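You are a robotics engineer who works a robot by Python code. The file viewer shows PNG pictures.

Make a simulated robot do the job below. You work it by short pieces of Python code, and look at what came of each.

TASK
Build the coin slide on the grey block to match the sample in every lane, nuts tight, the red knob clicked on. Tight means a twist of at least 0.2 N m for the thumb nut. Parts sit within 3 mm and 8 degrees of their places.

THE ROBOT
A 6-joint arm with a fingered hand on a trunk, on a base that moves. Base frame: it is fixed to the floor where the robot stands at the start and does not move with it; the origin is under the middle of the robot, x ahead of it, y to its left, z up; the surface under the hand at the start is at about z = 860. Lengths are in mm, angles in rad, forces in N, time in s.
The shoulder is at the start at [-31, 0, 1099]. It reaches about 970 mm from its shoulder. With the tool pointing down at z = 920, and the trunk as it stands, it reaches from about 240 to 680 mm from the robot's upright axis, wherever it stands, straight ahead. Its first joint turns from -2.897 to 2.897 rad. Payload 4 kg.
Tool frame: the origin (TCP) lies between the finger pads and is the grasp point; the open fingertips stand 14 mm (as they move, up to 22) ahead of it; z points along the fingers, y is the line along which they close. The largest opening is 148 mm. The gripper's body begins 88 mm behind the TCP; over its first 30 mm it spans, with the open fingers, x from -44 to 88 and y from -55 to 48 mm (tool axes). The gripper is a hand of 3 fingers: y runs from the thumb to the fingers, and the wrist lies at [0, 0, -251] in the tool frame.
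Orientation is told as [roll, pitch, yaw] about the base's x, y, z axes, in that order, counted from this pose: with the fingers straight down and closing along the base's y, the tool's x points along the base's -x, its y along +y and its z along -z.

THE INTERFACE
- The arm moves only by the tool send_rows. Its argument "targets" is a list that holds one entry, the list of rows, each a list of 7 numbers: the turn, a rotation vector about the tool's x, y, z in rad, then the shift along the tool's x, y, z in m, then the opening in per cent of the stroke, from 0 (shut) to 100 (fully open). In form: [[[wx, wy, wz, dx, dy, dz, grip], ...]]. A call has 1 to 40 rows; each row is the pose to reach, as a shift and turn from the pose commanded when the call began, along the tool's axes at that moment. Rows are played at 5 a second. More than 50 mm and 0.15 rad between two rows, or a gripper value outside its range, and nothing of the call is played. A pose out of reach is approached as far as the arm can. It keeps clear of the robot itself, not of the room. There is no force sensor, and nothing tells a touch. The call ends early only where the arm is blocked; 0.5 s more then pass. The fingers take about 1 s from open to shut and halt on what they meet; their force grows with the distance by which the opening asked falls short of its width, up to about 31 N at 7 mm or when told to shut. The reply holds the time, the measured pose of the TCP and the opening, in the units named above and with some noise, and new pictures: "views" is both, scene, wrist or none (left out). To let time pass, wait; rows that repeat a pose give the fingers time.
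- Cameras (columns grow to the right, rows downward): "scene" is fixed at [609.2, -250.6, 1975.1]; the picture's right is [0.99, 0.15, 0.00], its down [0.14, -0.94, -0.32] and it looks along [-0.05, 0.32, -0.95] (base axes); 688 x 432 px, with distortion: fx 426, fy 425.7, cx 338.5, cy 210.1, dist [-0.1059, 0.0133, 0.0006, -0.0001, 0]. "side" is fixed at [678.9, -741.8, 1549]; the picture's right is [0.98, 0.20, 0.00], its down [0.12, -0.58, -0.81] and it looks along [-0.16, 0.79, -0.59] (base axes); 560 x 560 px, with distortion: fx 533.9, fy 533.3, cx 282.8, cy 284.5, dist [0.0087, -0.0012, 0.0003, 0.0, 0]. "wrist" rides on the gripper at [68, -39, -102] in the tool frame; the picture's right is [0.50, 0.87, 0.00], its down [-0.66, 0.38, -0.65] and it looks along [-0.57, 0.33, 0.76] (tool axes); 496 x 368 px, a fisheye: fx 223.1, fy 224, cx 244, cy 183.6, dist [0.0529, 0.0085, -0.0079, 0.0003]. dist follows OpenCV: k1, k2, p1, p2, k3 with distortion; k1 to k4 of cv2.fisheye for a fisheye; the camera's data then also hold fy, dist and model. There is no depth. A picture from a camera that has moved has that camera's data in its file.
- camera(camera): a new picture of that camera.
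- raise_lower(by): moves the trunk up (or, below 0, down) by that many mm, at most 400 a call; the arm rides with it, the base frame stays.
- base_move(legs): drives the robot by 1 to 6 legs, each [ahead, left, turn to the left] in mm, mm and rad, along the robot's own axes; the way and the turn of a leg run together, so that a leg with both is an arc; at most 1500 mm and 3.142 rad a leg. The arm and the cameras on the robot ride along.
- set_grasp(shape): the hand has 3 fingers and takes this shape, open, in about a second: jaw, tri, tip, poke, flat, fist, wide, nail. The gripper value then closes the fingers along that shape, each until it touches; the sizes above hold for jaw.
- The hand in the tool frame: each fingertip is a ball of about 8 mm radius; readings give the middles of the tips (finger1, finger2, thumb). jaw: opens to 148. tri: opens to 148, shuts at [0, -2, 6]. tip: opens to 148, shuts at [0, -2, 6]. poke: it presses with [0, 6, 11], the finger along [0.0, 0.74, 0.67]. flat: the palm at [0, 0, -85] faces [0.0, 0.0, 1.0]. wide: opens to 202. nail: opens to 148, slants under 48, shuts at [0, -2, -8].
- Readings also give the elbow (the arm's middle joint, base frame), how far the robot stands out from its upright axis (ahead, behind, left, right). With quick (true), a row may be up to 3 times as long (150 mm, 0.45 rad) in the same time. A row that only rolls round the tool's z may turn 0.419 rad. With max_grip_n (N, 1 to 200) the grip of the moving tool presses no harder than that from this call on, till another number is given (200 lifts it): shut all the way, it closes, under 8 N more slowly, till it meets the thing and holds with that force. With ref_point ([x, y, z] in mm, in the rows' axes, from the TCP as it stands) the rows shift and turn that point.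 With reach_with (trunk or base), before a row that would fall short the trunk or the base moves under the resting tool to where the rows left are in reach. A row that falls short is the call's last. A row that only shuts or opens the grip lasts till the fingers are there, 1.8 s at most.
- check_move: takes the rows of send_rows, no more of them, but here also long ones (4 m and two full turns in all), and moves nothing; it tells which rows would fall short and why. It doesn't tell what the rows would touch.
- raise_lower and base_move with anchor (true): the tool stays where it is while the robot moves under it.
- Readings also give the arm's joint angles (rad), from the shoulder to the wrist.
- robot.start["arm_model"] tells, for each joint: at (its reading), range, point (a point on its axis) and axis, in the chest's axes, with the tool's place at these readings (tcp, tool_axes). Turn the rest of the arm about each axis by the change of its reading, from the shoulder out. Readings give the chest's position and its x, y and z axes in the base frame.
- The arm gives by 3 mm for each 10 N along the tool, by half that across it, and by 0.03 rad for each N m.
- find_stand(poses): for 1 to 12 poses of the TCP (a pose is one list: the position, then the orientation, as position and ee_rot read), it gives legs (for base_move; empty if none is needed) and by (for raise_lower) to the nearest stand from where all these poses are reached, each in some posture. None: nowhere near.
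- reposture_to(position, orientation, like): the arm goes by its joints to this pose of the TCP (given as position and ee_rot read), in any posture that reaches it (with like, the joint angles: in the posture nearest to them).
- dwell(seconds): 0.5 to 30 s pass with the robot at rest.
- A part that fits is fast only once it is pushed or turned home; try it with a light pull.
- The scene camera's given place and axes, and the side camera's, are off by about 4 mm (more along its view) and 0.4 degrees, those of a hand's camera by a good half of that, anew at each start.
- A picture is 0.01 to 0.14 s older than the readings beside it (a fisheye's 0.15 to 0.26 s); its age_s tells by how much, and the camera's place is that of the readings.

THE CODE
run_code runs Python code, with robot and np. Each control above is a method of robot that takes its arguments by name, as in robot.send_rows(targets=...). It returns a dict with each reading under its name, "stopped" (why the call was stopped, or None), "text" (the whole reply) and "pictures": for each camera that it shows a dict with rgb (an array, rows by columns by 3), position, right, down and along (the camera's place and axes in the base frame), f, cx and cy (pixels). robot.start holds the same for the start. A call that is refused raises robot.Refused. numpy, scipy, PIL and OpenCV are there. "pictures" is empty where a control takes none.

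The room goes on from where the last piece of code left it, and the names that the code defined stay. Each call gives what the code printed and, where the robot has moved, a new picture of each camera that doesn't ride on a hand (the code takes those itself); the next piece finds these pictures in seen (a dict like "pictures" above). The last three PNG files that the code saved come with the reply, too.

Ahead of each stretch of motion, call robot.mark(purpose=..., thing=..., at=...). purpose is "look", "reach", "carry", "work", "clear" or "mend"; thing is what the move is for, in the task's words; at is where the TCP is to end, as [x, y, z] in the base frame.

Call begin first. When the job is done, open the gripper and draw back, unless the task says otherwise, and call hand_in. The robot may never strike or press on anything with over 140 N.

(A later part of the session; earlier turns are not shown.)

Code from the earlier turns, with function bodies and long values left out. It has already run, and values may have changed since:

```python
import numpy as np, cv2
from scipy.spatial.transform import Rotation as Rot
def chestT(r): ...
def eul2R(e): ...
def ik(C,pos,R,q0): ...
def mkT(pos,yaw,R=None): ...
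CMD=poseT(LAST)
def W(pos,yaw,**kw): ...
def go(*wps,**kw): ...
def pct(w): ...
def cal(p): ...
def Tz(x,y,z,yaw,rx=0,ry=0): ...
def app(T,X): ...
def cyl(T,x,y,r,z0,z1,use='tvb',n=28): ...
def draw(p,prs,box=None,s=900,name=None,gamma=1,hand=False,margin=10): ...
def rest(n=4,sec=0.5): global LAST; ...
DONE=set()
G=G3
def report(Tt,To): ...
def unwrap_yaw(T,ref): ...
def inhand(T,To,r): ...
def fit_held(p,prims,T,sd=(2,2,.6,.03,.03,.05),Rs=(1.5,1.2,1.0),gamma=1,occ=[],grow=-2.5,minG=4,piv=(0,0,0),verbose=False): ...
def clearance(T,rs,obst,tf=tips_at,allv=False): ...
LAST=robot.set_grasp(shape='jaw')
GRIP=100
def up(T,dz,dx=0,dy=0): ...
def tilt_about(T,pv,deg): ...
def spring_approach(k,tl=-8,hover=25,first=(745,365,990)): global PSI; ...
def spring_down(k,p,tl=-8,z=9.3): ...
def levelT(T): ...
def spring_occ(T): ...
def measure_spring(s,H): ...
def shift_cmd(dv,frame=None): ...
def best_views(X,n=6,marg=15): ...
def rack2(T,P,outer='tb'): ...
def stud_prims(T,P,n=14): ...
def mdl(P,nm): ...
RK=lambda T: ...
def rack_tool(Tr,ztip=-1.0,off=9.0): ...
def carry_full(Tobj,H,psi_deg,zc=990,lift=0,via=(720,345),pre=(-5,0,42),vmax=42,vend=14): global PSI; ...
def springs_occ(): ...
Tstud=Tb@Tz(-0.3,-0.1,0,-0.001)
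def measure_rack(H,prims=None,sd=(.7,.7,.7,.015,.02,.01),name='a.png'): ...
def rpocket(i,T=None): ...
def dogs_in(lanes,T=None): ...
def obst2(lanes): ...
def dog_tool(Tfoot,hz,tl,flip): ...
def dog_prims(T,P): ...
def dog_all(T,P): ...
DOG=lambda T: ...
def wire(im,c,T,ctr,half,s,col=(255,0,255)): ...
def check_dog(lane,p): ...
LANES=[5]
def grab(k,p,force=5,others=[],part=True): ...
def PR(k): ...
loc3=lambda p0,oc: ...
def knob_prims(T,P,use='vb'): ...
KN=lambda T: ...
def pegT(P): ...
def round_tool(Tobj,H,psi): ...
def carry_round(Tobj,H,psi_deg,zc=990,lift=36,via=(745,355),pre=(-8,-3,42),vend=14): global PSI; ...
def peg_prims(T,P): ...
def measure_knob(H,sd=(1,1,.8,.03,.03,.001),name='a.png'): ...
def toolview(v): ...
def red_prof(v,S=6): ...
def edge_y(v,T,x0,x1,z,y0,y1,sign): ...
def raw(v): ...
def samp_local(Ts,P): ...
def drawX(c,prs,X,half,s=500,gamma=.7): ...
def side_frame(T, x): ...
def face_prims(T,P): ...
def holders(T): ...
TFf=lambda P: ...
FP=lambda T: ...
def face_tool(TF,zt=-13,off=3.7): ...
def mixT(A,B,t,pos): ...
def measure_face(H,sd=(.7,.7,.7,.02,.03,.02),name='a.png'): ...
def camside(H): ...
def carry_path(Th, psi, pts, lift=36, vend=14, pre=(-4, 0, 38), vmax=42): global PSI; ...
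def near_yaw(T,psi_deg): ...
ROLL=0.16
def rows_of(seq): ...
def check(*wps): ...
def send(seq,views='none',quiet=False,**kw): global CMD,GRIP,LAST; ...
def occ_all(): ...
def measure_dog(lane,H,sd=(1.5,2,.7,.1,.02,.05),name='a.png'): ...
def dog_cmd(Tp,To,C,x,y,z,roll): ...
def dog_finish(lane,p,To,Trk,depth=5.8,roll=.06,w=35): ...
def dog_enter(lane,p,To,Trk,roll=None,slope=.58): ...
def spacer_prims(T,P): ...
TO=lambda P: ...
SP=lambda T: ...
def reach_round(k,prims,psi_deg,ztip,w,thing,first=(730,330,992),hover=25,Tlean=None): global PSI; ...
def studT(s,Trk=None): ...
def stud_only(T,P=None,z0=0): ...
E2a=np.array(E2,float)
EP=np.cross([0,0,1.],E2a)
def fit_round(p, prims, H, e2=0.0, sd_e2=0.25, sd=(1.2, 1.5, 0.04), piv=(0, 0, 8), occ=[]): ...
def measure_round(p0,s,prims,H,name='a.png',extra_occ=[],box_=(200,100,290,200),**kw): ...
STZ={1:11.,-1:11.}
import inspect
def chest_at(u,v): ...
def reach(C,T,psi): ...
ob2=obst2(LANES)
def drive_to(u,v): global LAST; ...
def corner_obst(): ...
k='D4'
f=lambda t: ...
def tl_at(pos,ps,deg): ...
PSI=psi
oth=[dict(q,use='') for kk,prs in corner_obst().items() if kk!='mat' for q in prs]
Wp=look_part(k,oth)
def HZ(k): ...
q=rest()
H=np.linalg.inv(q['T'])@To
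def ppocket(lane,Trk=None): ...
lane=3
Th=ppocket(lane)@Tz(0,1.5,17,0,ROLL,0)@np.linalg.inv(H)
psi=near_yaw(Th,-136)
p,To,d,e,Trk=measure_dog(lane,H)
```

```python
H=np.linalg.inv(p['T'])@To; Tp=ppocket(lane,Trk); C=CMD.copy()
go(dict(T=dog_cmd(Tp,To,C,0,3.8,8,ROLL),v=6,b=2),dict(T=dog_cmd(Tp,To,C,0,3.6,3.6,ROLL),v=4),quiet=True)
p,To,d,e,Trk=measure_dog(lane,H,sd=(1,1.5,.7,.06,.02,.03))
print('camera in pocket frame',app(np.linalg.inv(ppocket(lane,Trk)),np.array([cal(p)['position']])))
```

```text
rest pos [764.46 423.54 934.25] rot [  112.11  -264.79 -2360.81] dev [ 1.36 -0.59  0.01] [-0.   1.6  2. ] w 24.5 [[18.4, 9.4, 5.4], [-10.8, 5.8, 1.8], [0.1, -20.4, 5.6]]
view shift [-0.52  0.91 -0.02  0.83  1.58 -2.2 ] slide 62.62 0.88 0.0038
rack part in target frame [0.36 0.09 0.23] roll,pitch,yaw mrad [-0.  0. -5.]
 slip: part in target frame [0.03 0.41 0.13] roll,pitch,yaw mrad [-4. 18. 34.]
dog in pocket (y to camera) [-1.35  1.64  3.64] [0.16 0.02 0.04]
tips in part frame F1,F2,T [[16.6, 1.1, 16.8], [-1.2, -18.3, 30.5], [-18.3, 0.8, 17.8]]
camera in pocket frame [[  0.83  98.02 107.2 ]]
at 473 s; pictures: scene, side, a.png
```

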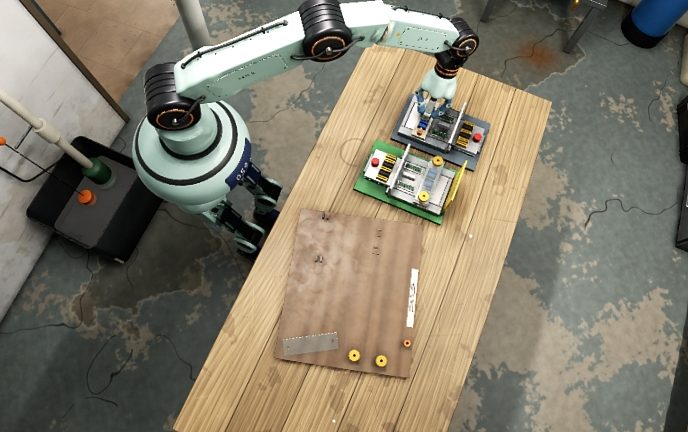

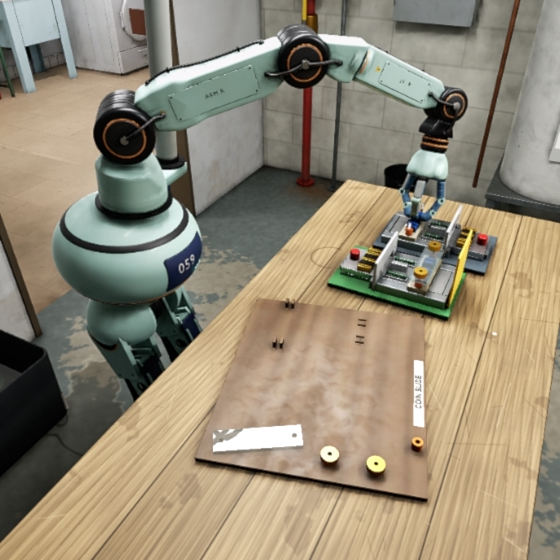

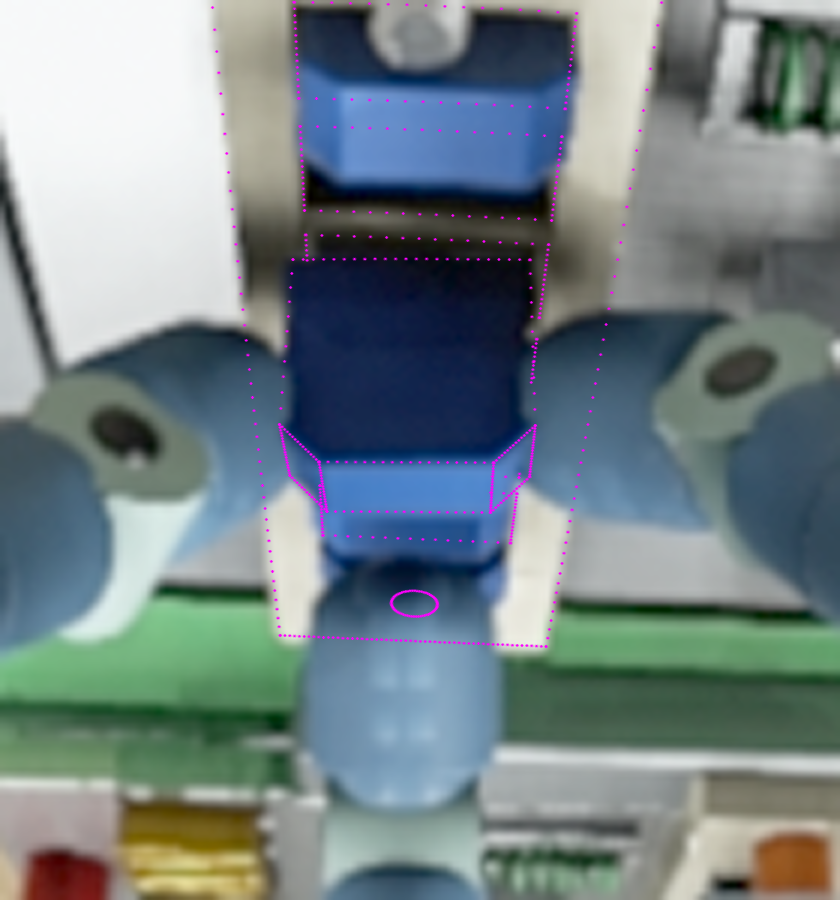

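```python
H=np.linalg.inv(p['T'])@To; Tp=ppocket(lane,Trk); C=CMD.copy()
send([(dog_cmd(Tp,To,C,-.2,2.9,3.2,ROLL),GRIP)]*2,quiet=True)
p,To,d,e,Trk=measure_dog(lane,H,sd=(1,1.5,.7,.06,.02,.03))
```

```text
rest pos [765.17 423.81 933.75] rot [  121.52  -251.34 -2399.47] dev [ 1.41 -1.39 -0.  ] [3.8 1.7 2.2] w 24.5 [[18.4, 9.4, 5.4], [-10.8, 5.8, 1.8], [0.1, -20.4, 5.6]]
view shift [-0.33  1.81  0.32  0.86  1.12 -0.87] slide 62.55 1.0 0.0032
rack part in target frame [0.34 0.01 0.03] roll,pitch,yaw mrad [-0.  0. -5.]
 slip: part in target frame [-0.17 -0.13 -0.1 ] roll,pitch,yaw mrad [-1.  6.  4.]
dog in pocket (y to camera) [-0.2   3.15  3.64] [0.16 0.01 0.01]
tips in part frame F1,F2,T [[16.7, 1.1, 17.0], [-1.3, -18.2, 30.5], [-18.3, 1.0, 17.8]]
at 474 s; pictures: scene, side, a.png
```

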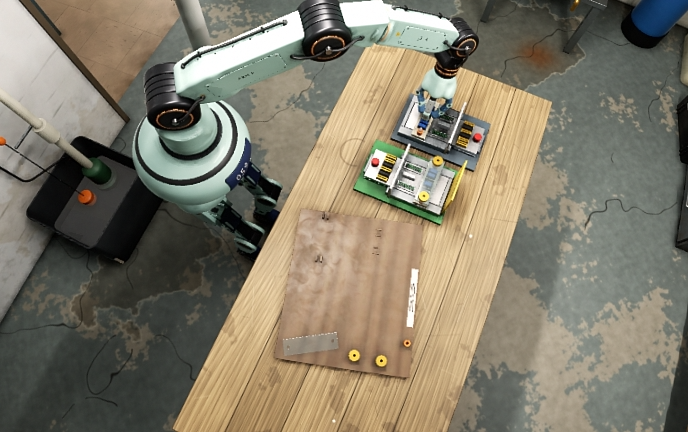

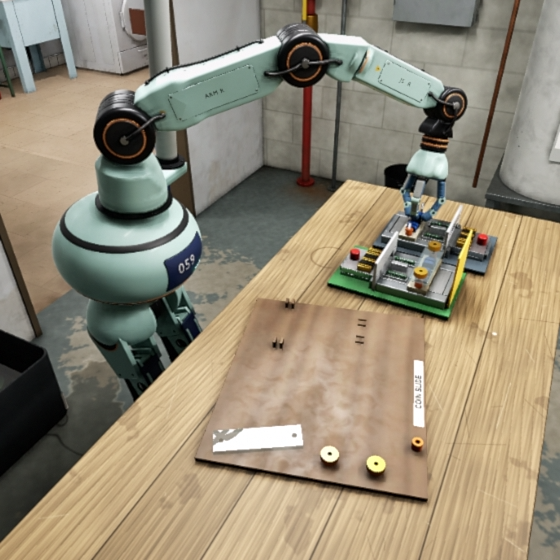

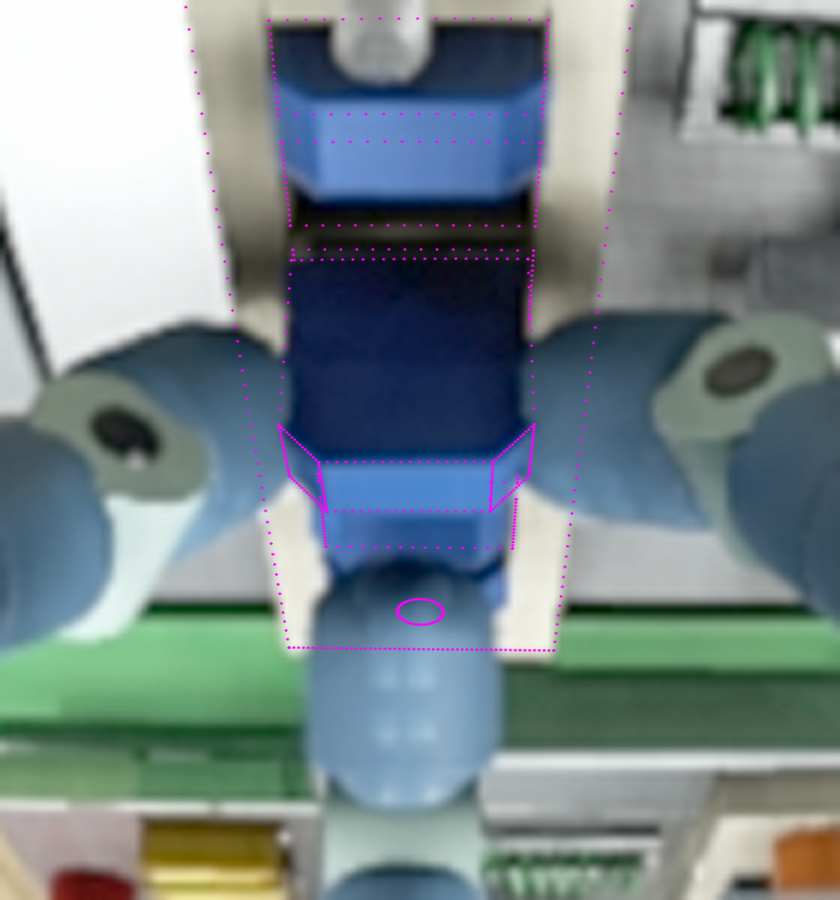

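```python
H=np.linalg.inv(p['T'])@To; Tp=ppocket(lane,Trk); C=CMD.copy()
path=[(0,2.2,2.3),(0,1.0,0.9),(0,0.1,-.2),(0,-.7,-1.3),(0,-1.0,-2.6)]
send([(dog_cmd(Tp,To,C,*q_,ROLL),GRIP) for q_ in path],quiet=True)
p,To,d,e,Trk=measure_dog(lane,H,sd=(1,1.5,1.2,.1,.02,.03))
```

```text
rest pos [762.47 421.66 928.02] rot [  129.09  -255.09 -2408.64] dev [-0.17  0.36  0.48] [0.2 3.9 1.1] w 24.8 [[17.8, 11.4, 5.4], [-10.8, 5.8, 1.8], [0.0, -18.7, 5.1]]
view shift [ 0.5   0.37 -0.65  1.03  5.6  -1.84] slide 63.12 0.81 0.0046
rack part in target frame [-0.2   0.04  0.18] roll,pitch,yaw mrad [-0.  0.  2.]
 slip: part in target frame [ 0.61 -0.08  0.96] roll,pitch,yaw mrad [ 6. -0.  6.]
dog in pocket (y to camera) [ 0.25 -1.29 -2.38] [ 0.16  0.   -0.  ]
tips in part frame F1,F2,T [[17.5, -0.2, 16.7], [-2.0, -17.9, 29.7], [-17.4, 0.6, 17.6]]
at 476 s; pictures: scene, side, a.png
```

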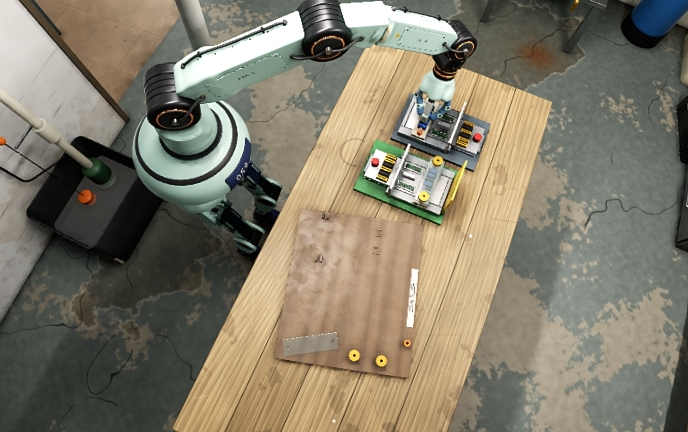

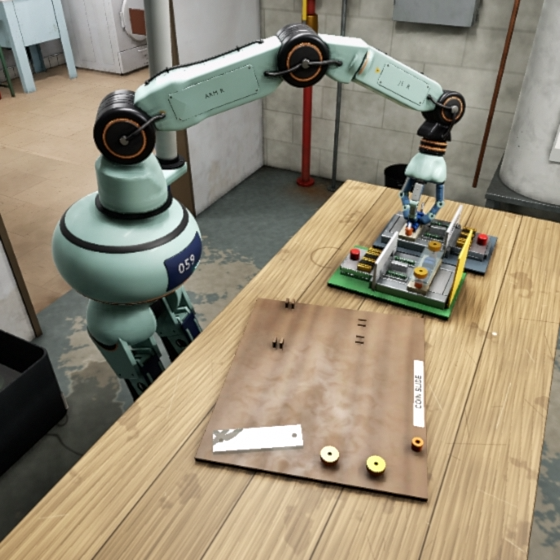

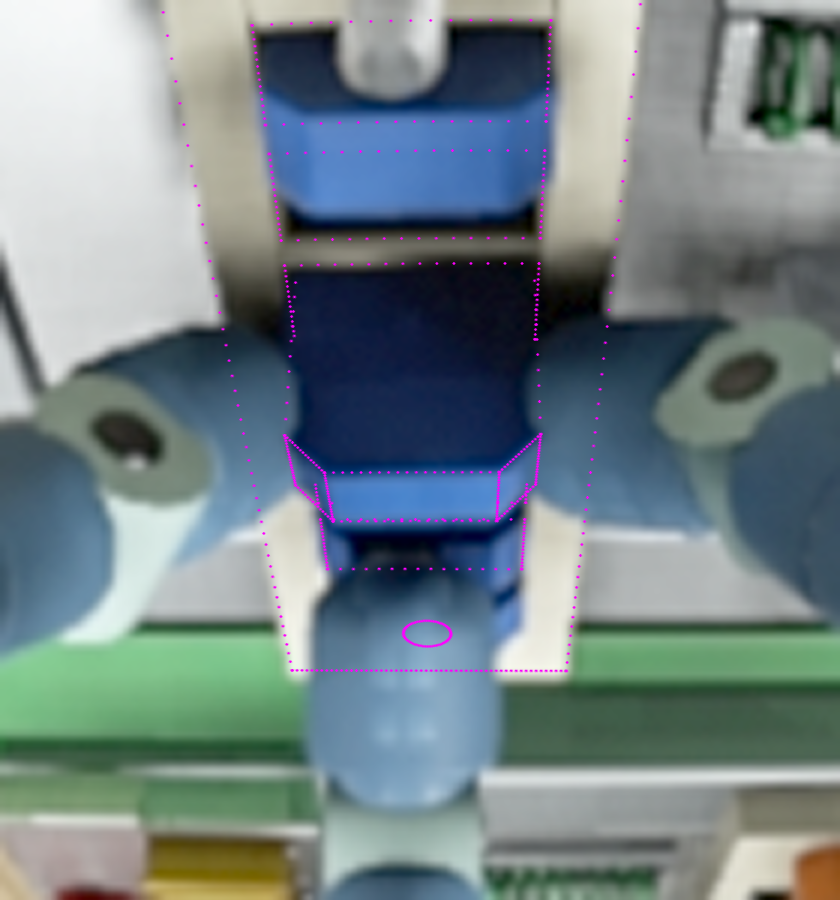

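```python
H=np.linalg.inv(p['T'])@To; Tp=ppocket(lane,Trk); C=CMD.copy()
path=[(.2,-1.3,-3.6,.15),(.15,-1.0,-5,.11),(.1,-.6,-6.3,.07)]
send([(dog_cmd(Tp,To,C,*q_),GRIP) for q_ in path],quiet=True)
p,To,d,e,Trk=measure_dog(lane,H,sd=(1,1.5,1.5,.1,.02,.03))
```

```text
rest pos [763.35 425.14 925.3 ] rot [  186.94  -324.95 -2424.23] dev [0.13 0.92 0.8 ] [ 0.5 -0.8 -1.6] w 24.9 [[17.8, 11.4, 5.4], [-10.3, 5.9, 2.3], [0.0, -18.7, 5.1]]
view shift [-0.16 -0.27 -0.46  0.81  2.91 -2.31] slide 62.88 0.11 0.0045
rack part in target frame [-0.28  0.31  0.63] roll,pitch,yaw mrad [-0. -0. -3.]
 slip: part in target frame [-0.66 -0.81  3.09] roll,pitch,yaw mrad [ 90.   0. -20.]
dog in pocket (y to camera) [-0.66 -2.01 -3.12] [ 0.16 -0.01 -0.02]
tips in part frame F1,F2,T [[18.1, 2.2, 13.5], [-0.7, -14.6, 27.4], [-16.8, 2.4, 14.4]]
at 478 s; pictures: scene, side, a.png
```

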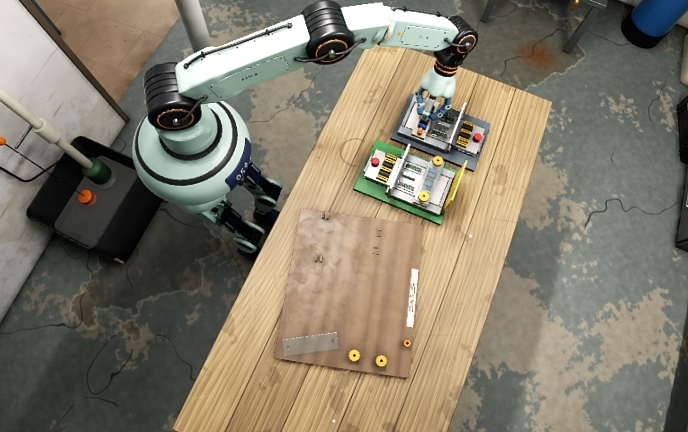

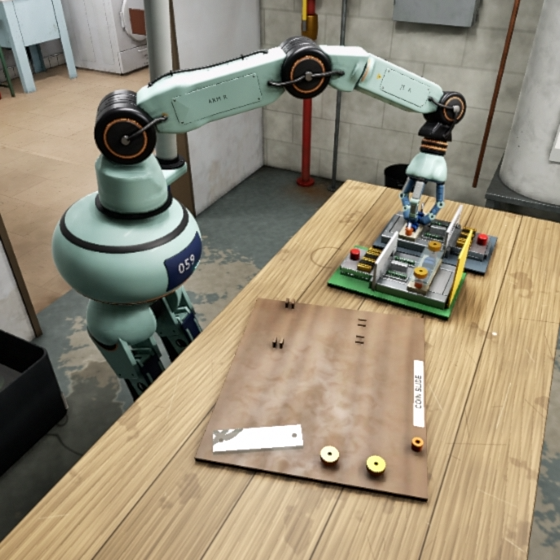

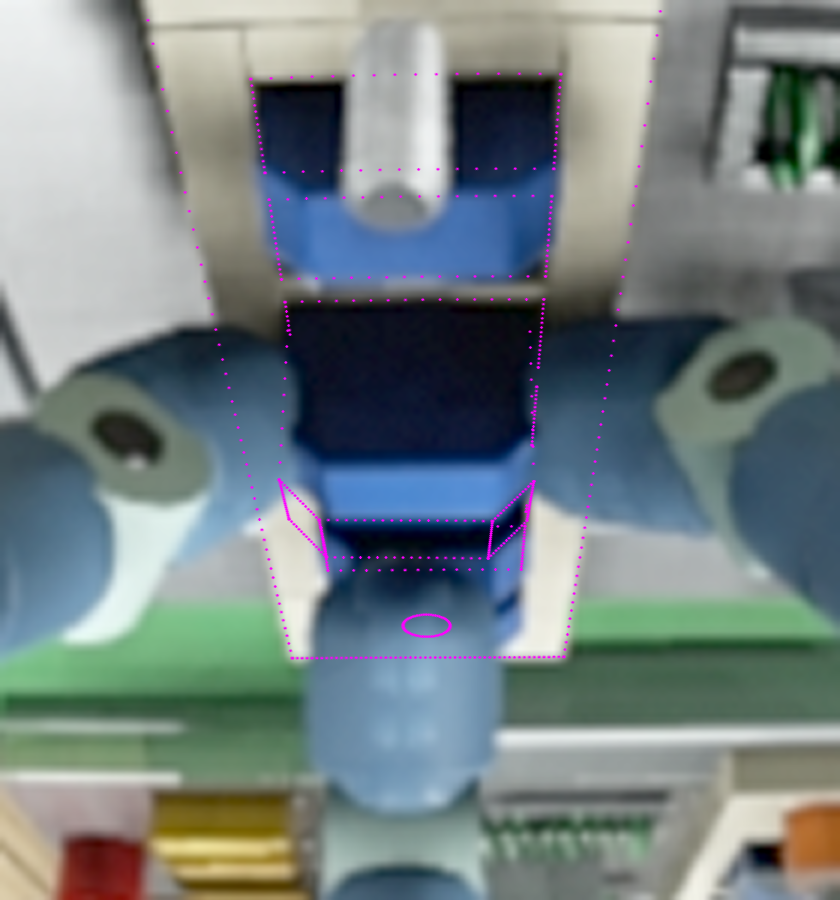

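```python
robot.mark(purpose='clear',thing='blue dog',at=(CMD[:3,3]+[0,0,55]).tolist())
send([(CMD.copy(),pct(35))],quiet=True)
T1=CMD.copy(); y0=unwrap_yaw(CMD,PSI)
go(dict(T=up(T1,24),v=12,b=6),W(T1[:3,3]+[-8,-12,58],y0+.15,v=20),quiet=True); PSI=y0+.15
p=check_dog(lane,rest())
```

```text
rest pos [755.1  413.35 982.14] rot [    1.97    -0.22 -2274.92] dev [-0.13  1.13 -0.36] [-1.4 -1.4 -2.4] w 35.6 [[23.1, 13.0, 6.0], [-22.4, 12.5, 5.8], [-0.1, -24.5, 5.3]]
view shift [ 0.17 -0.74  0.64  2.95  3.29  0.3 ] slide 62.78 -0.01 0.0051
part in target frame [-0.19 -0.18  0.95] roll,pitch,yaw mrad [  7.  -6. -11.]
at 482 s; pictures: scene, side, a.png
```

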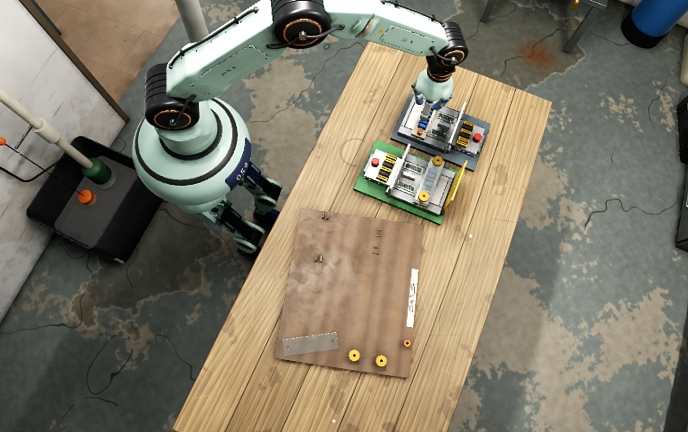

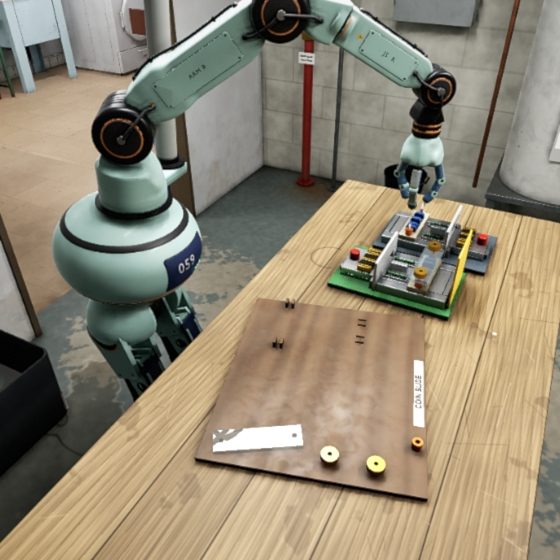

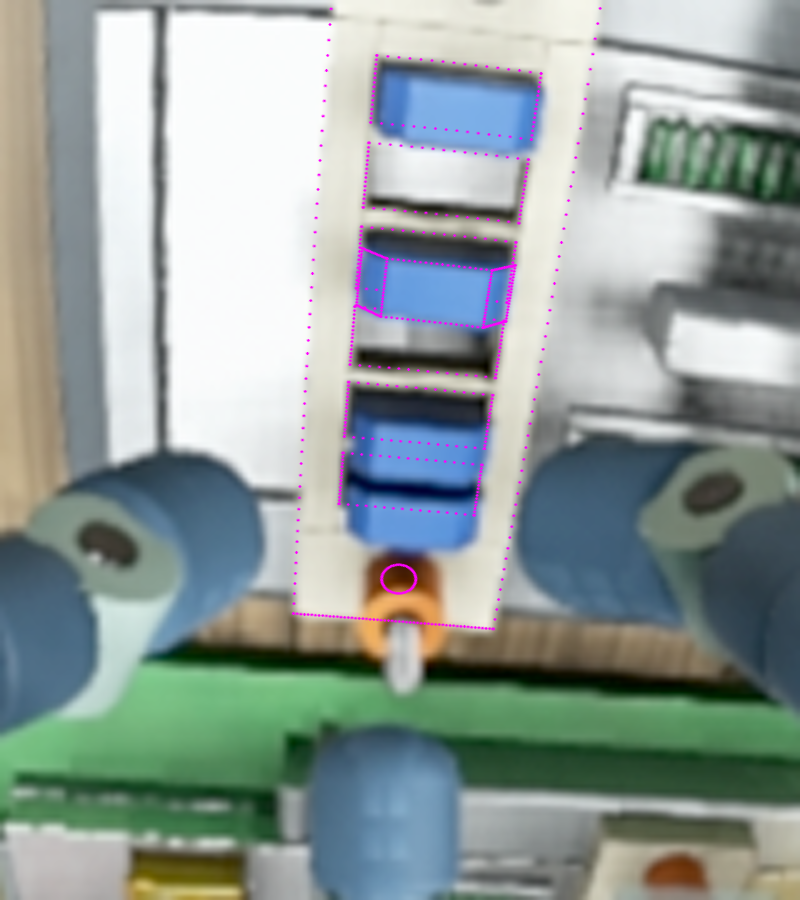

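```python
LANES.append(3); DONE.add('D4')
C0=chestT(LAST); b0=np.array(LAST['robot x, y, heading']); print(LAST['joint angles'],C0[:3,3],b0)
def reach(C,T,psi):
    az=np.arctan2(*(T[:2,3]-C[:2,3])[::-1])
    qq=np.array([-(az+0.2),1.0,0,1.0,0,1.0,0.]); best=None
    for s7 in(-2,0,2):
        qq[6]=s7; q,e=ik(C,T[:3,3],T[:3,:3],qq)
        if best is None or e<best[1]-.05: best=(q.round(2),round(float(e),1))
    return best
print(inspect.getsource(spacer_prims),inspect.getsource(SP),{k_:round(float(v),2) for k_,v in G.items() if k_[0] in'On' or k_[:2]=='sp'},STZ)
for v in(180,195,210,225):
    C=chest_at(98,v); print('v',v)
    ps=np.radians(-75.6)
    for tl in(-4,-6,-8):
        c=np.array([G['O1x'],G['O1y'],869.5+9.6]); T=tilt_about(mkT(c+[0,0,6],ps),c,tl); Tf=tilt_about(mkT(app(Tstud,np.array([[0,56,20+9.6+6]]))[0],ps),app(Tstud,np.array([[0,56,29.6]]))[0],tl)
        print('  O1',tl,reach(C,T,ps),reach(C,up(T,50),ps)[1],' far',reach(C,Tf,ps)[0][3],reach(C,up(Tf,50),ps)[0][3])
    for n in('n1','n2'):
        T=mkT(np.array([G[n+'x'],G[n+'y'],885.]),ps); print('  ',n,reach(C,T,ps))
    for s in(1,-1):
        T=mkT(app(Tstud,np.array([[0,56*s,50]]))[0],ps); print('  stud',s,reach(C,T,ps))
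```

```text
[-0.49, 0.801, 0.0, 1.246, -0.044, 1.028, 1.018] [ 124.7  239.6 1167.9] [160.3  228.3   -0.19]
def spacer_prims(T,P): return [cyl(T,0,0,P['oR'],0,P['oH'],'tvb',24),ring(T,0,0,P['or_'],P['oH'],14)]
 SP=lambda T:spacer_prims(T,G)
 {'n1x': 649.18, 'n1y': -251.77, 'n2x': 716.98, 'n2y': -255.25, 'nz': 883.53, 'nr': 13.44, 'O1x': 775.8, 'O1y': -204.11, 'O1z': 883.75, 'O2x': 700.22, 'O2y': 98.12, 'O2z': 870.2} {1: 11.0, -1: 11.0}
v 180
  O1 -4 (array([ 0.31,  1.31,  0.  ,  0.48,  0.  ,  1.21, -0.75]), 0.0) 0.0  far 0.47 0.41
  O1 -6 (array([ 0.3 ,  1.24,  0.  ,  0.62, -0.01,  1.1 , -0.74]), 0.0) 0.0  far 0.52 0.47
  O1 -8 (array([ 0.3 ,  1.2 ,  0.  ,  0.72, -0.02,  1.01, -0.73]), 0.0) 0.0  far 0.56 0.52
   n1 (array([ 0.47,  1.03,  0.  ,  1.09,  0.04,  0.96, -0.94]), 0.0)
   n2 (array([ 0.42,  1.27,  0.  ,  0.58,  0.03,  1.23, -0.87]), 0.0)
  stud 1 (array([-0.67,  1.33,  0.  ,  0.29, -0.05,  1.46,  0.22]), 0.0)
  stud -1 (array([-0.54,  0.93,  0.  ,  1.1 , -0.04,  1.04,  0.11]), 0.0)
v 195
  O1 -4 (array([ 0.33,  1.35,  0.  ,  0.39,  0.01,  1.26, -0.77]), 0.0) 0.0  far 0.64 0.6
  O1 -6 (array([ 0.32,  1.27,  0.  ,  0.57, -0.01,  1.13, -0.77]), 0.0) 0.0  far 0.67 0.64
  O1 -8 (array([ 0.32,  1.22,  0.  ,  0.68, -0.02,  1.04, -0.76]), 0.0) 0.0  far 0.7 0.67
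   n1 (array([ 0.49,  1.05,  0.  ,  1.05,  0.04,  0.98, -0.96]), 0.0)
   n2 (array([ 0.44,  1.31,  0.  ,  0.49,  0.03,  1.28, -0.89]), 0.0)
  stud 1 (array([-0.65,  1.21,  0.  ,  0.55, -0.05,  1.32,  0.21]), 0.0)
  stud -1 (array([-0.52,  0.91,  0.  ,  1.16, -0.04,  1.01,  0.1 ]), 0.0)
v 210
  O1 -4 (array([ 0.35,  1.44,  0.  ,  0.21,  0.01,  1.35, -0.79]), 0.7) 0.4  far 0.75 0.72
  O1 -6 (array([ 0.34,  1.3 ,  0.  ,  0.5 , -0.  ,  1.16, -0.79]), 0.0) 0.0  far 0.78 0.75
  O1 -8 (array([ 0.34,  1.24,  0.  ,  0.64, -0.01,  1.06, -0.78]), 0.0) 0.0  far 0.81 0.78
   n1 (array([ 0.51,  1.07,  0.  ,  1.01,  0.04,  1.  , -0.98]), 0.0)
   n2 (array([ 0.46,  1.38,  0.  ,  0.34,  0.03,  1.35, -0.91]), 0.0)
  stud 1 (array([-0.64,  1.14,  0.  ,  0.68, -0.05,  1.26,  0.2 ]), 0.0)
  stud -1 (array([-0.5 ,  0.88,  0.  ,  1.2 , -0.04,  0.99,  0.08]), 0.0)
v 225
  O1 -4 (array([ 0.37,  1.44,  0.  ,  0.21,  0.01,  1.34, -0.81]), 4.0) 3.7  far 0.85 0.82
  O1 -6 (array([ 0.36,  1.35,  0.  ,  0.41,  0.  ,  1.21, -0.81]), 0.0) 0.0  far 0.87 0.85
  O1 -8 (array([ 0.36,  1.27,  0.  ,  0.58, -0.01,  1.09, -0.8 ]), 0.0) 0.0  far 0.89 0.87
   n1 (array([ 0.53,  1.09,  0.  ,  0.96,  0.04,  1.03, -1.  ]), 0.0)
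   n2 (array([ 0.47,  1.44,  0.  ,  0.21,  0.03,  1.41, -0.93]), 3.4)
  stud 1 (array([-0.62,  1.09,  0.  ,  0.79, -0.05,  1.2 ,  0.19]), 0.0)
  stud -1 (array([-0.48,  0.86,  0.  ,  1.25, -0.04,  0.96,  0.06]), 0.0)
at 482 s; pictures: none, as the robot has not moved
```

```python
G['O1z']=869.5
robot.mark(purpose='reach',thing='spacer',at=[G['O1x'],G['O1y'],885.])
r=drive_to(100,200); PSI=unwrap_yaw(CMD,PSI); print(PSI,CMD[:3,3])
C=chestT(LAST)
ps=np.radians(-75.6)
for tl in(-5,-6,-7):
    c=np.array([G['O1x'],G['O1y'],869.5+9.]); T=tilt_about(mkT(c+[0,0,6],ps),c,tl); print(tl,reach(C,T,ps))
for n in('n1','n2'):
    T=mkT(np.array([G[n+'x'],G[n+'y'],885.]),ps); print('  ',n,reach(C,T,ps))
for s in(1,-1):
    T=mkT(app(Tstud,np.array([[0,56*s,50]]))[0],ps); print('  stud',s,reach(C,T,ps))
```

```text
None clock: 482.9
position: [742.5, 352.3, 982.4]
ee_rot: [0.001, -0.002, -2.273]
gripper_width: 35.6
shape: jaw
fingertips: [[23.1, 13.0, 6.0], [-22.4, 12.5, 5.8], [-0.1, -24.5, 5.3]]
joint angles: [-0.49
base uv 102.39866344192518 204.74460609575857 -0.192 tcp [742.5, 352.3, 982.4]
cmd - meas [-0.41 -0.03 -0.06 -0.07 -1.56  1.42] rms 0.27
-2.271577495335923 [742.09 352.27 982.34]
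-5 (array([ 0.34,  1.31,  0.  ,  0.49,  0.  ,  1.19, -0.78]), 0.0)
-6 (array([ 0.34,  1.28,  0.  ,  0.56, -0.  ,  1.13, -0.78]), 0.0)
-7 (array([ 0.33,  1.25,  0.  ,  0.63, -0.01,  1.08, -0.77]), 0.0)
   n1 (array([ 0.51,  1.05,  0.  ,  1.04,  0.04,  0.98, -0.97]), 0.0)
   n2 (array([ 0.45,  1.32,  0.  ,  0.47,  0.03,  1.29, -0.9 ]), 0.0)
  stud 1 (array([-0.64,  1.17,  0.  ,  0.64, -0.05,  1.28,  0.21]), 0.0)
  stud -1 (array([-0.51,  0.89,  0.  ,  1.19, -0.04,  1.  ,  0.09]), 0.0)
at 483 s; pictures: scene, side
```

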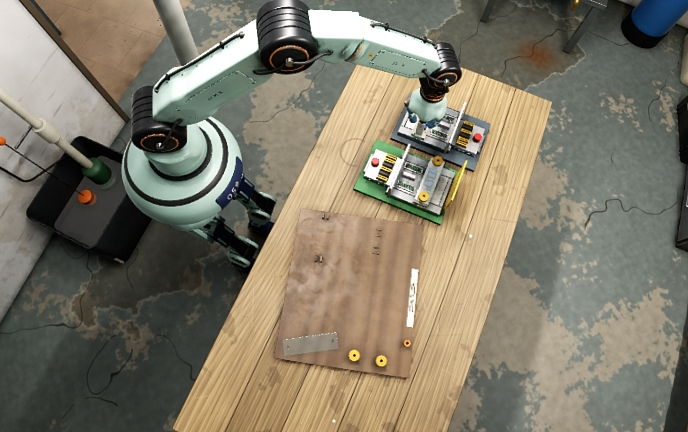

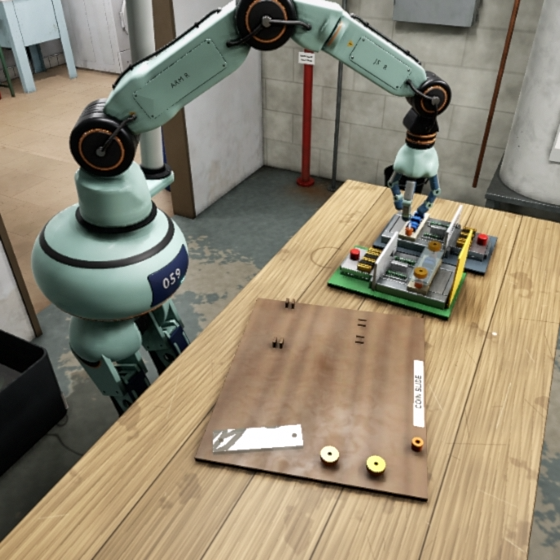

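```python
Tl=lambda c,ps:tilt_about(mkT(c+[0,0,6],ps),c,-5)
q,To,tp=reach_round('O1',SP,-75.6,9.9,30,'spacer',first=(730,90,998),hover=25,Tlean=Tl)
```

```text
rest pos [ 774.7  -203.78  910.05] rot [   40.85   -72.57 -1323.37] dev [-0.73 -0.04 -0.33] [ 2.2  3.5 -2.5] w 29.6 [[19.4, 10.8, 6.2], [-20.2, 10.9, 5.8], [0.6, -23.3, 6.4]]
part in target frame [0.24 0.01 0.14] roll,pitch,yaw mrad [-0. -0. -0.]
rest pos [ 774.51 -202.78  884.96] rot [   41.77   -73.08 -1322.33] dev [-1.54  0.92 -0.22] [ 4.1  6.  -3.8] w 29.6 [[19.4, 10.8, 6.2], [-20.2, 10.9, 5.8], [0.6, -23.3, 6.4]]
part in target frame [-1.53  1.09 -0.06] roll,pitch,yaw mrad [-0. -0.  0.]
tips in part frame F1,F2,T [[6.1, 21.3, 8.4], [15.8, -16.9, 11.7], [-22.3, -5.4, 8.1]]
at 489 s; pictures: scene, side, a.png
```

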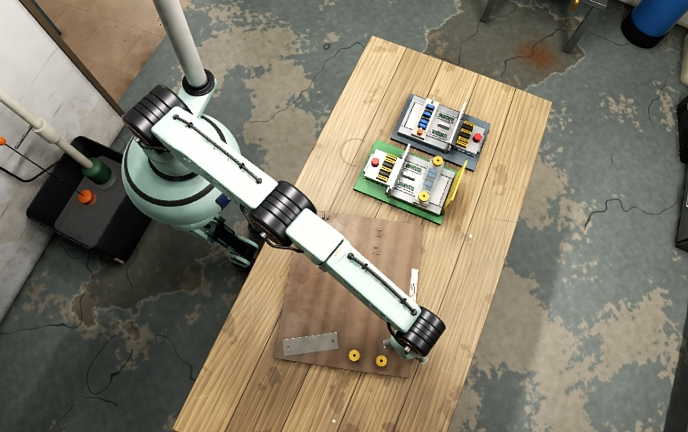

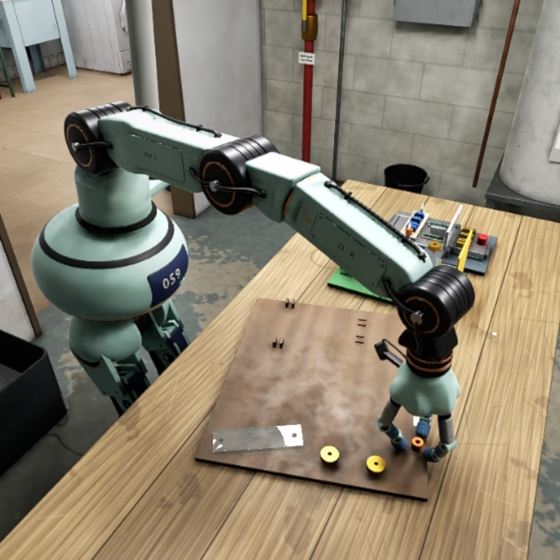

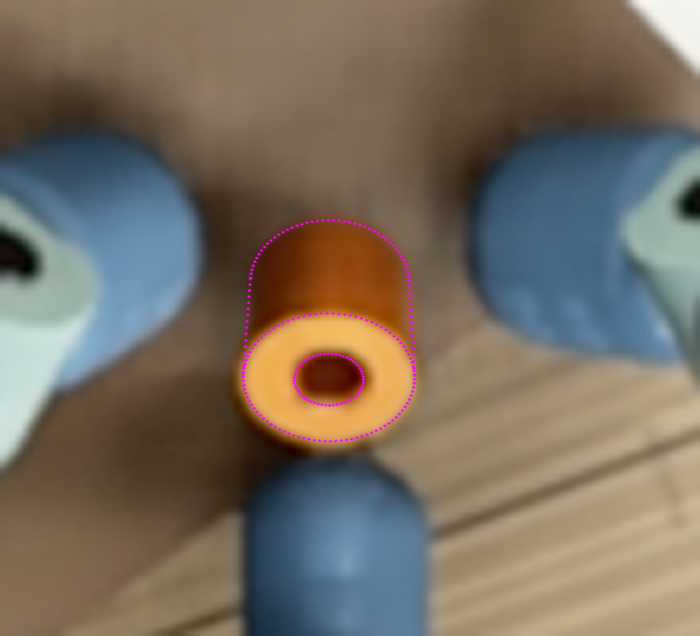

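```python
send([(CMD.copy(),0)]*2,max_grip_n=6)
H=np.linalg.inv(q['T'])@To
def fit_round(p,prims,H,e2=0.,sd_e2=.25,sd=(1.2,1.5,.04),piv=(0,0,8),occ=[]):
    # in-hand pose of a round part; its place along the camera's direction at the tips' height is taken from the fingers
    ez=H[:3,2]/np.linalg.norm(H[:3,2]); ex=E2a-ez*(E2a@ez); ex/=np.linalg.norm(ex); H0=np.eye(4); H0[:3,:3]=np.c_[ex,np.cross(ez,ex),ez]
    h=(6-H[2,3])/ez[2]; g=H[:3,3]+h*ez; g=E2a*e2+EP*(g@EP)+[0,0,6]; H0[:3,3]=g-h*ez
    To=fit_held(p,prims,p['T']@H0,sd=(sd_e2,sd[0],sd[1],sd[2],sd[2],.001),gamma=.7,piv=(0,0,h),grow=-3,minG=3,occ=occ)
    Hn=np.linalg.inv(p['T'])@To; ez=Hn[:3,2]; h=(6-Hn[2,3])/ez[2]; g=Hn[:3,3]+h*ez
    print('in hand: e2 %.2f perp %.2f grip height %.2f'%(g@E2a,g@EP,h),'lean e2 %.3f perp %.3f'%(ez@E2a,ez@EP)); return Hn
print('before closing lean',H[:3,2]@E2a,H[:3,2]@EP)
p=rest(); H=fit_round(p,SP,H,e2=.3); To=p['T']@H; print(To[:3,3],To[:3,2])
draw(cal(p),SP(To),(200,110,290,200),800,'a.png',gamma=.7)
```

```text
t 490.6 pos [774.6, -203.3, 885.7] dev [-1.45  0.4   0.52] w 11.4 tips [[13.4, 6.8, 5.9], [-11.7, 7.2, 6.1], [-0.4, -12.8, 6.1]]
before closing lean 0.08400142582470874 0.0004488035661621163
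rest pos [ 774.51 -202.74  884.96] rot [   41.77   -73.06 -1322.35] dev [-1.54  0.96 -0.22] [ 4.1  6.  -3.8] w 11.4 [[13.4, 6.8, 5.9], [-11.7, 7.2, 6.1], [-0.4, -12.8, 6.1]]
in hand: e2 0.29 perp -1.51 grip height 9.49 lean e2 0.070 perp 0.000
[ 776.24 -202.35  869.51] [-0.01  0.01  1.  ]
at 491 s; pictures: scene, side, a.png
```

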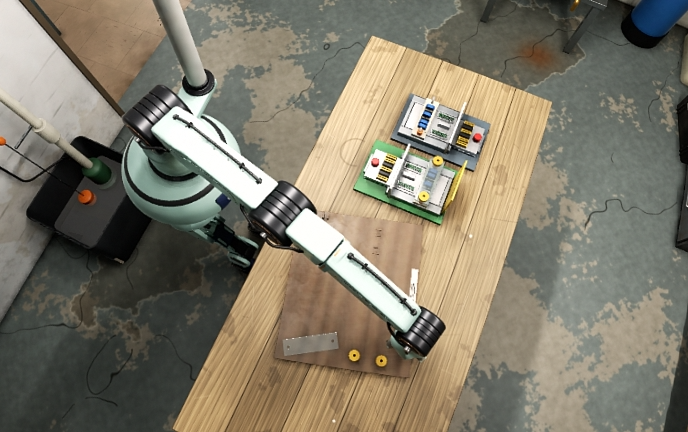

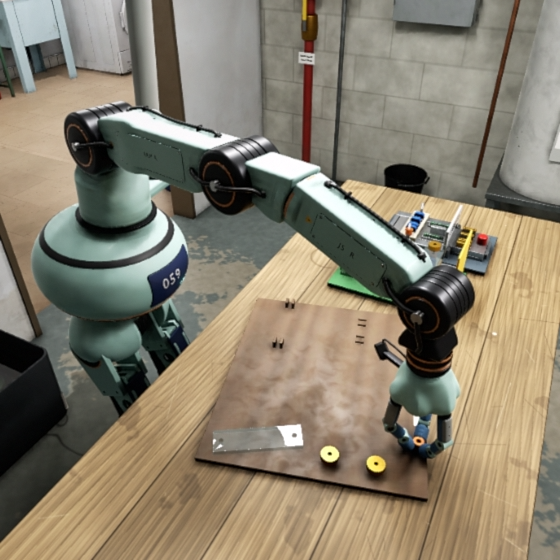

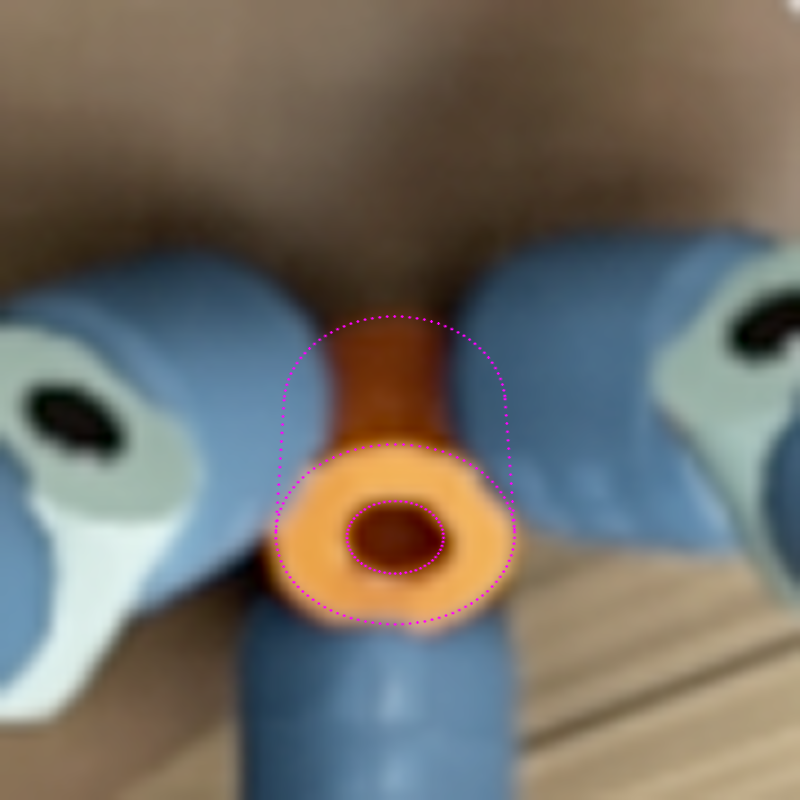

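```python
def axis_tool(Tobj,H,psi):
    R=eul2R([0,0,psi]); a=R@H[:3,2]; ax=np.cross(a,[0,0,1.]); s=np.linalg.norm(ax)
    if s>1e-9: R=Rot.from_rotvec(ax/s*np.arcsin(s)).as_matrix()@R
    T=np.eye(4); T[:3,:3]=R; T[:3,3]=Tobj[:3,3]-R@H[:3,3]; return T
psi=np.radians(-75.6); Th=axis_tool(Tstud@Tz(-.8,56,48.5,0),H,psi)
ob2=obst2(LANES); ob2['spacer']=[cyl(Tstud,0,-56,8,11.3,25.6,'')]
for zf in(20,18,16): print(zf,clearance(axis_tool(Tstud@Tz(0,56,zf,0),H,psi),[16,19.5],ob2,allv=True))
robot.mark(purpose='carry',thing='spacer',at=(Th[:3,3]-[0,0,29]).tolist())
carry_path(Th,psi,[(762,-160,985,.1,45),(735,80,1003,.5,90),(750,380,1003,.92,60)],lift=30,pre=(-4,-10,28))
p,To,d,H,Ts=measure_round(rest(),1,SP,H,e2=.3)
```

```text
20 [(1.4, 'dogs', 'F2', 0, 16.0), (2.4, 'block', 'F1', 0, 16.0), (8.0, 'rack', 'T', 0, 19.5), (17.2, 'springs', 'F2', 0, 19.5), (19.1, 'slide', 'T', 0, 19.5)]
18 [(0.3, 'dogs', 'F2', 0, 16.0), (2.4, 'block', 'F1', 0, 16.0), (6.0, 'rack', 'T', 0, 19.5), (15.8, 'springs', 'F2', 0, 19.5), (17.1, 'slide', 'T', 0, 19.5)]
16 [(-0.4, 'dogs', 'F2', 0, 16.0), (2.4, 'block', 'F1', 0, 16.0), (4.0, 'rack', 'T', 0, 19.5), (14.5, 'springs', 'F2', 0, 19.5), (15.1, 'slide', 'T', 0, 19.5)]
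rest pos [777.24 479.67 955.94] rot [   33.73   -62.18 -1319.14] dev [-0.66 -0.34 -1.55] [-1.7  0.7  1.3] w 11.5 [[11.8, 7.0, 5.7], [-11.7, 7.2, 6.1], [-0.6, -12.6, 5.3]]
in hand: e2 0.34 perp -1.95 grip height 8.82 lean e2 0.043 perp 0.005
view shift [ 0.19  0.78  1.21  1.36  1.92 -1.29] slide 62.39 -0.19 0.0033
stud [-0.16 -0.32]
part foot vs stud [-0.74  0.87 48.82] vs model stud [-0.91  0.55 48.82] camera [-78.  45. 163.]
at 497 s; pictures: scene, side, a.png
```

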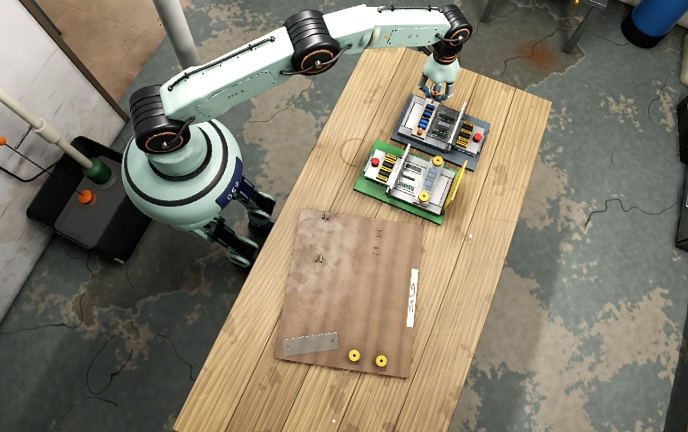

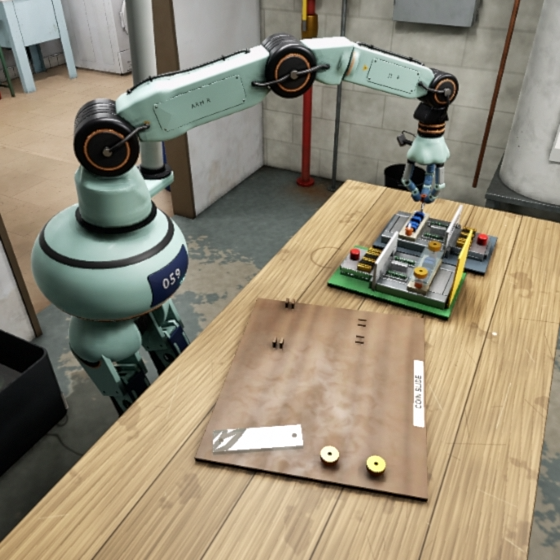

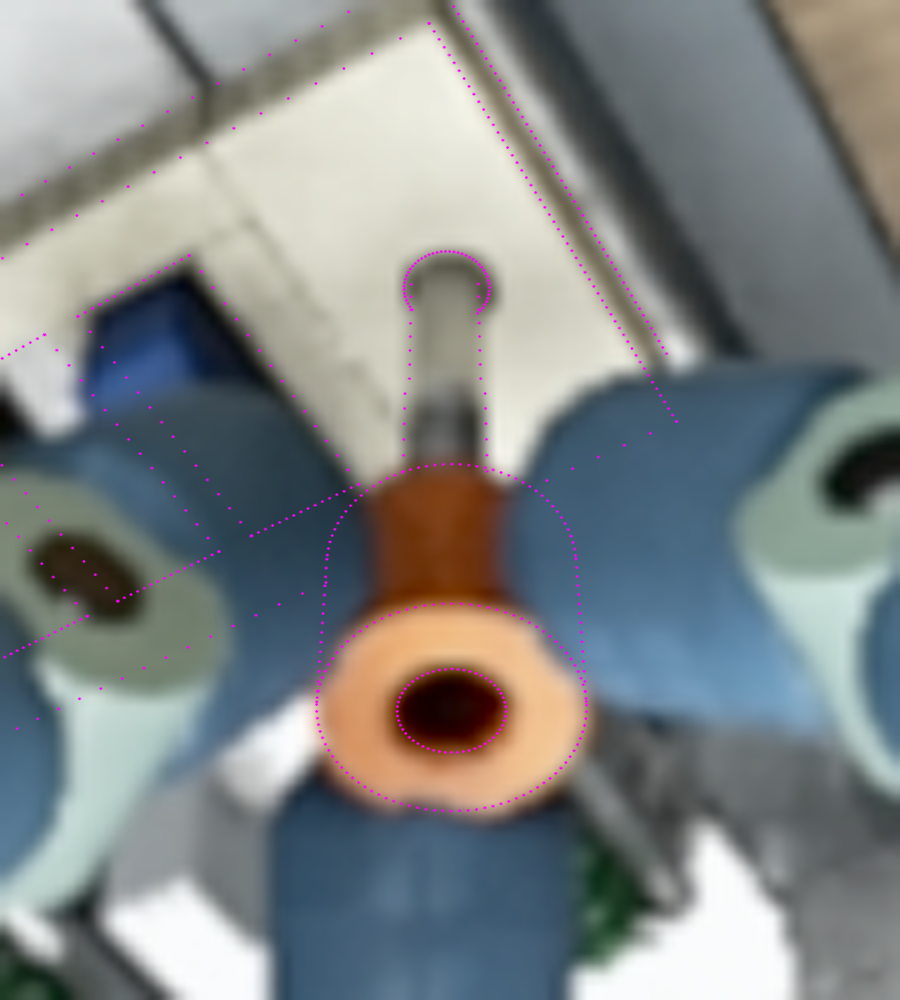

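```python
def round_cmd(Ts,To,z,kl=1.0,dx=0,dy=0):
    a=To[:3,2]; ax=np.cross(a,Ts[:3,2]); R=Rot.from_rotvec(ax*kl).as_matrix(); D=np.eye(4); D[:3,:3]=R; D[:3,3]=app(Ts,np.array([[dx,dy,z]]))[0]-R@To[:3,3]; return D@CMD
go(dict(T=round_cmd(Ts,To,45.6,.6),v=2),quiet=True)
p,To,d,H,Ts=measure_round(rest(),1,SP,H,e2=.3); print(To[:3,2])
```

```text
rest pos [777.18 479.91 955.02] rot [   24.66   -52.36 -1319.36] dev [-1.37  1.08  0.74] [-4.   0.1  0.6] w 11.5 [[11.8, 7.0, 5.7], [-11.7, 7.2, 6.1], [-0.6, -12.6, 5.3]]
in hand: e2 0.31 perp -1.99 grip height 8.48 lean e2 0.024 perp 0.011
view shift [ 0.48  0.95  0.39  2.08  1.57 -1.74] slide 62.37 -0.12 0.003
stud [-0.2  -0.33]
part foot vs stud [-0.62  1.42 47.41] vs model stud [-0.82  1.09 47.41] camera [-76.  45. 162.]
[-0.03  0.02  1.  ]
at 499 s; pictures: scene, side, a.png
```

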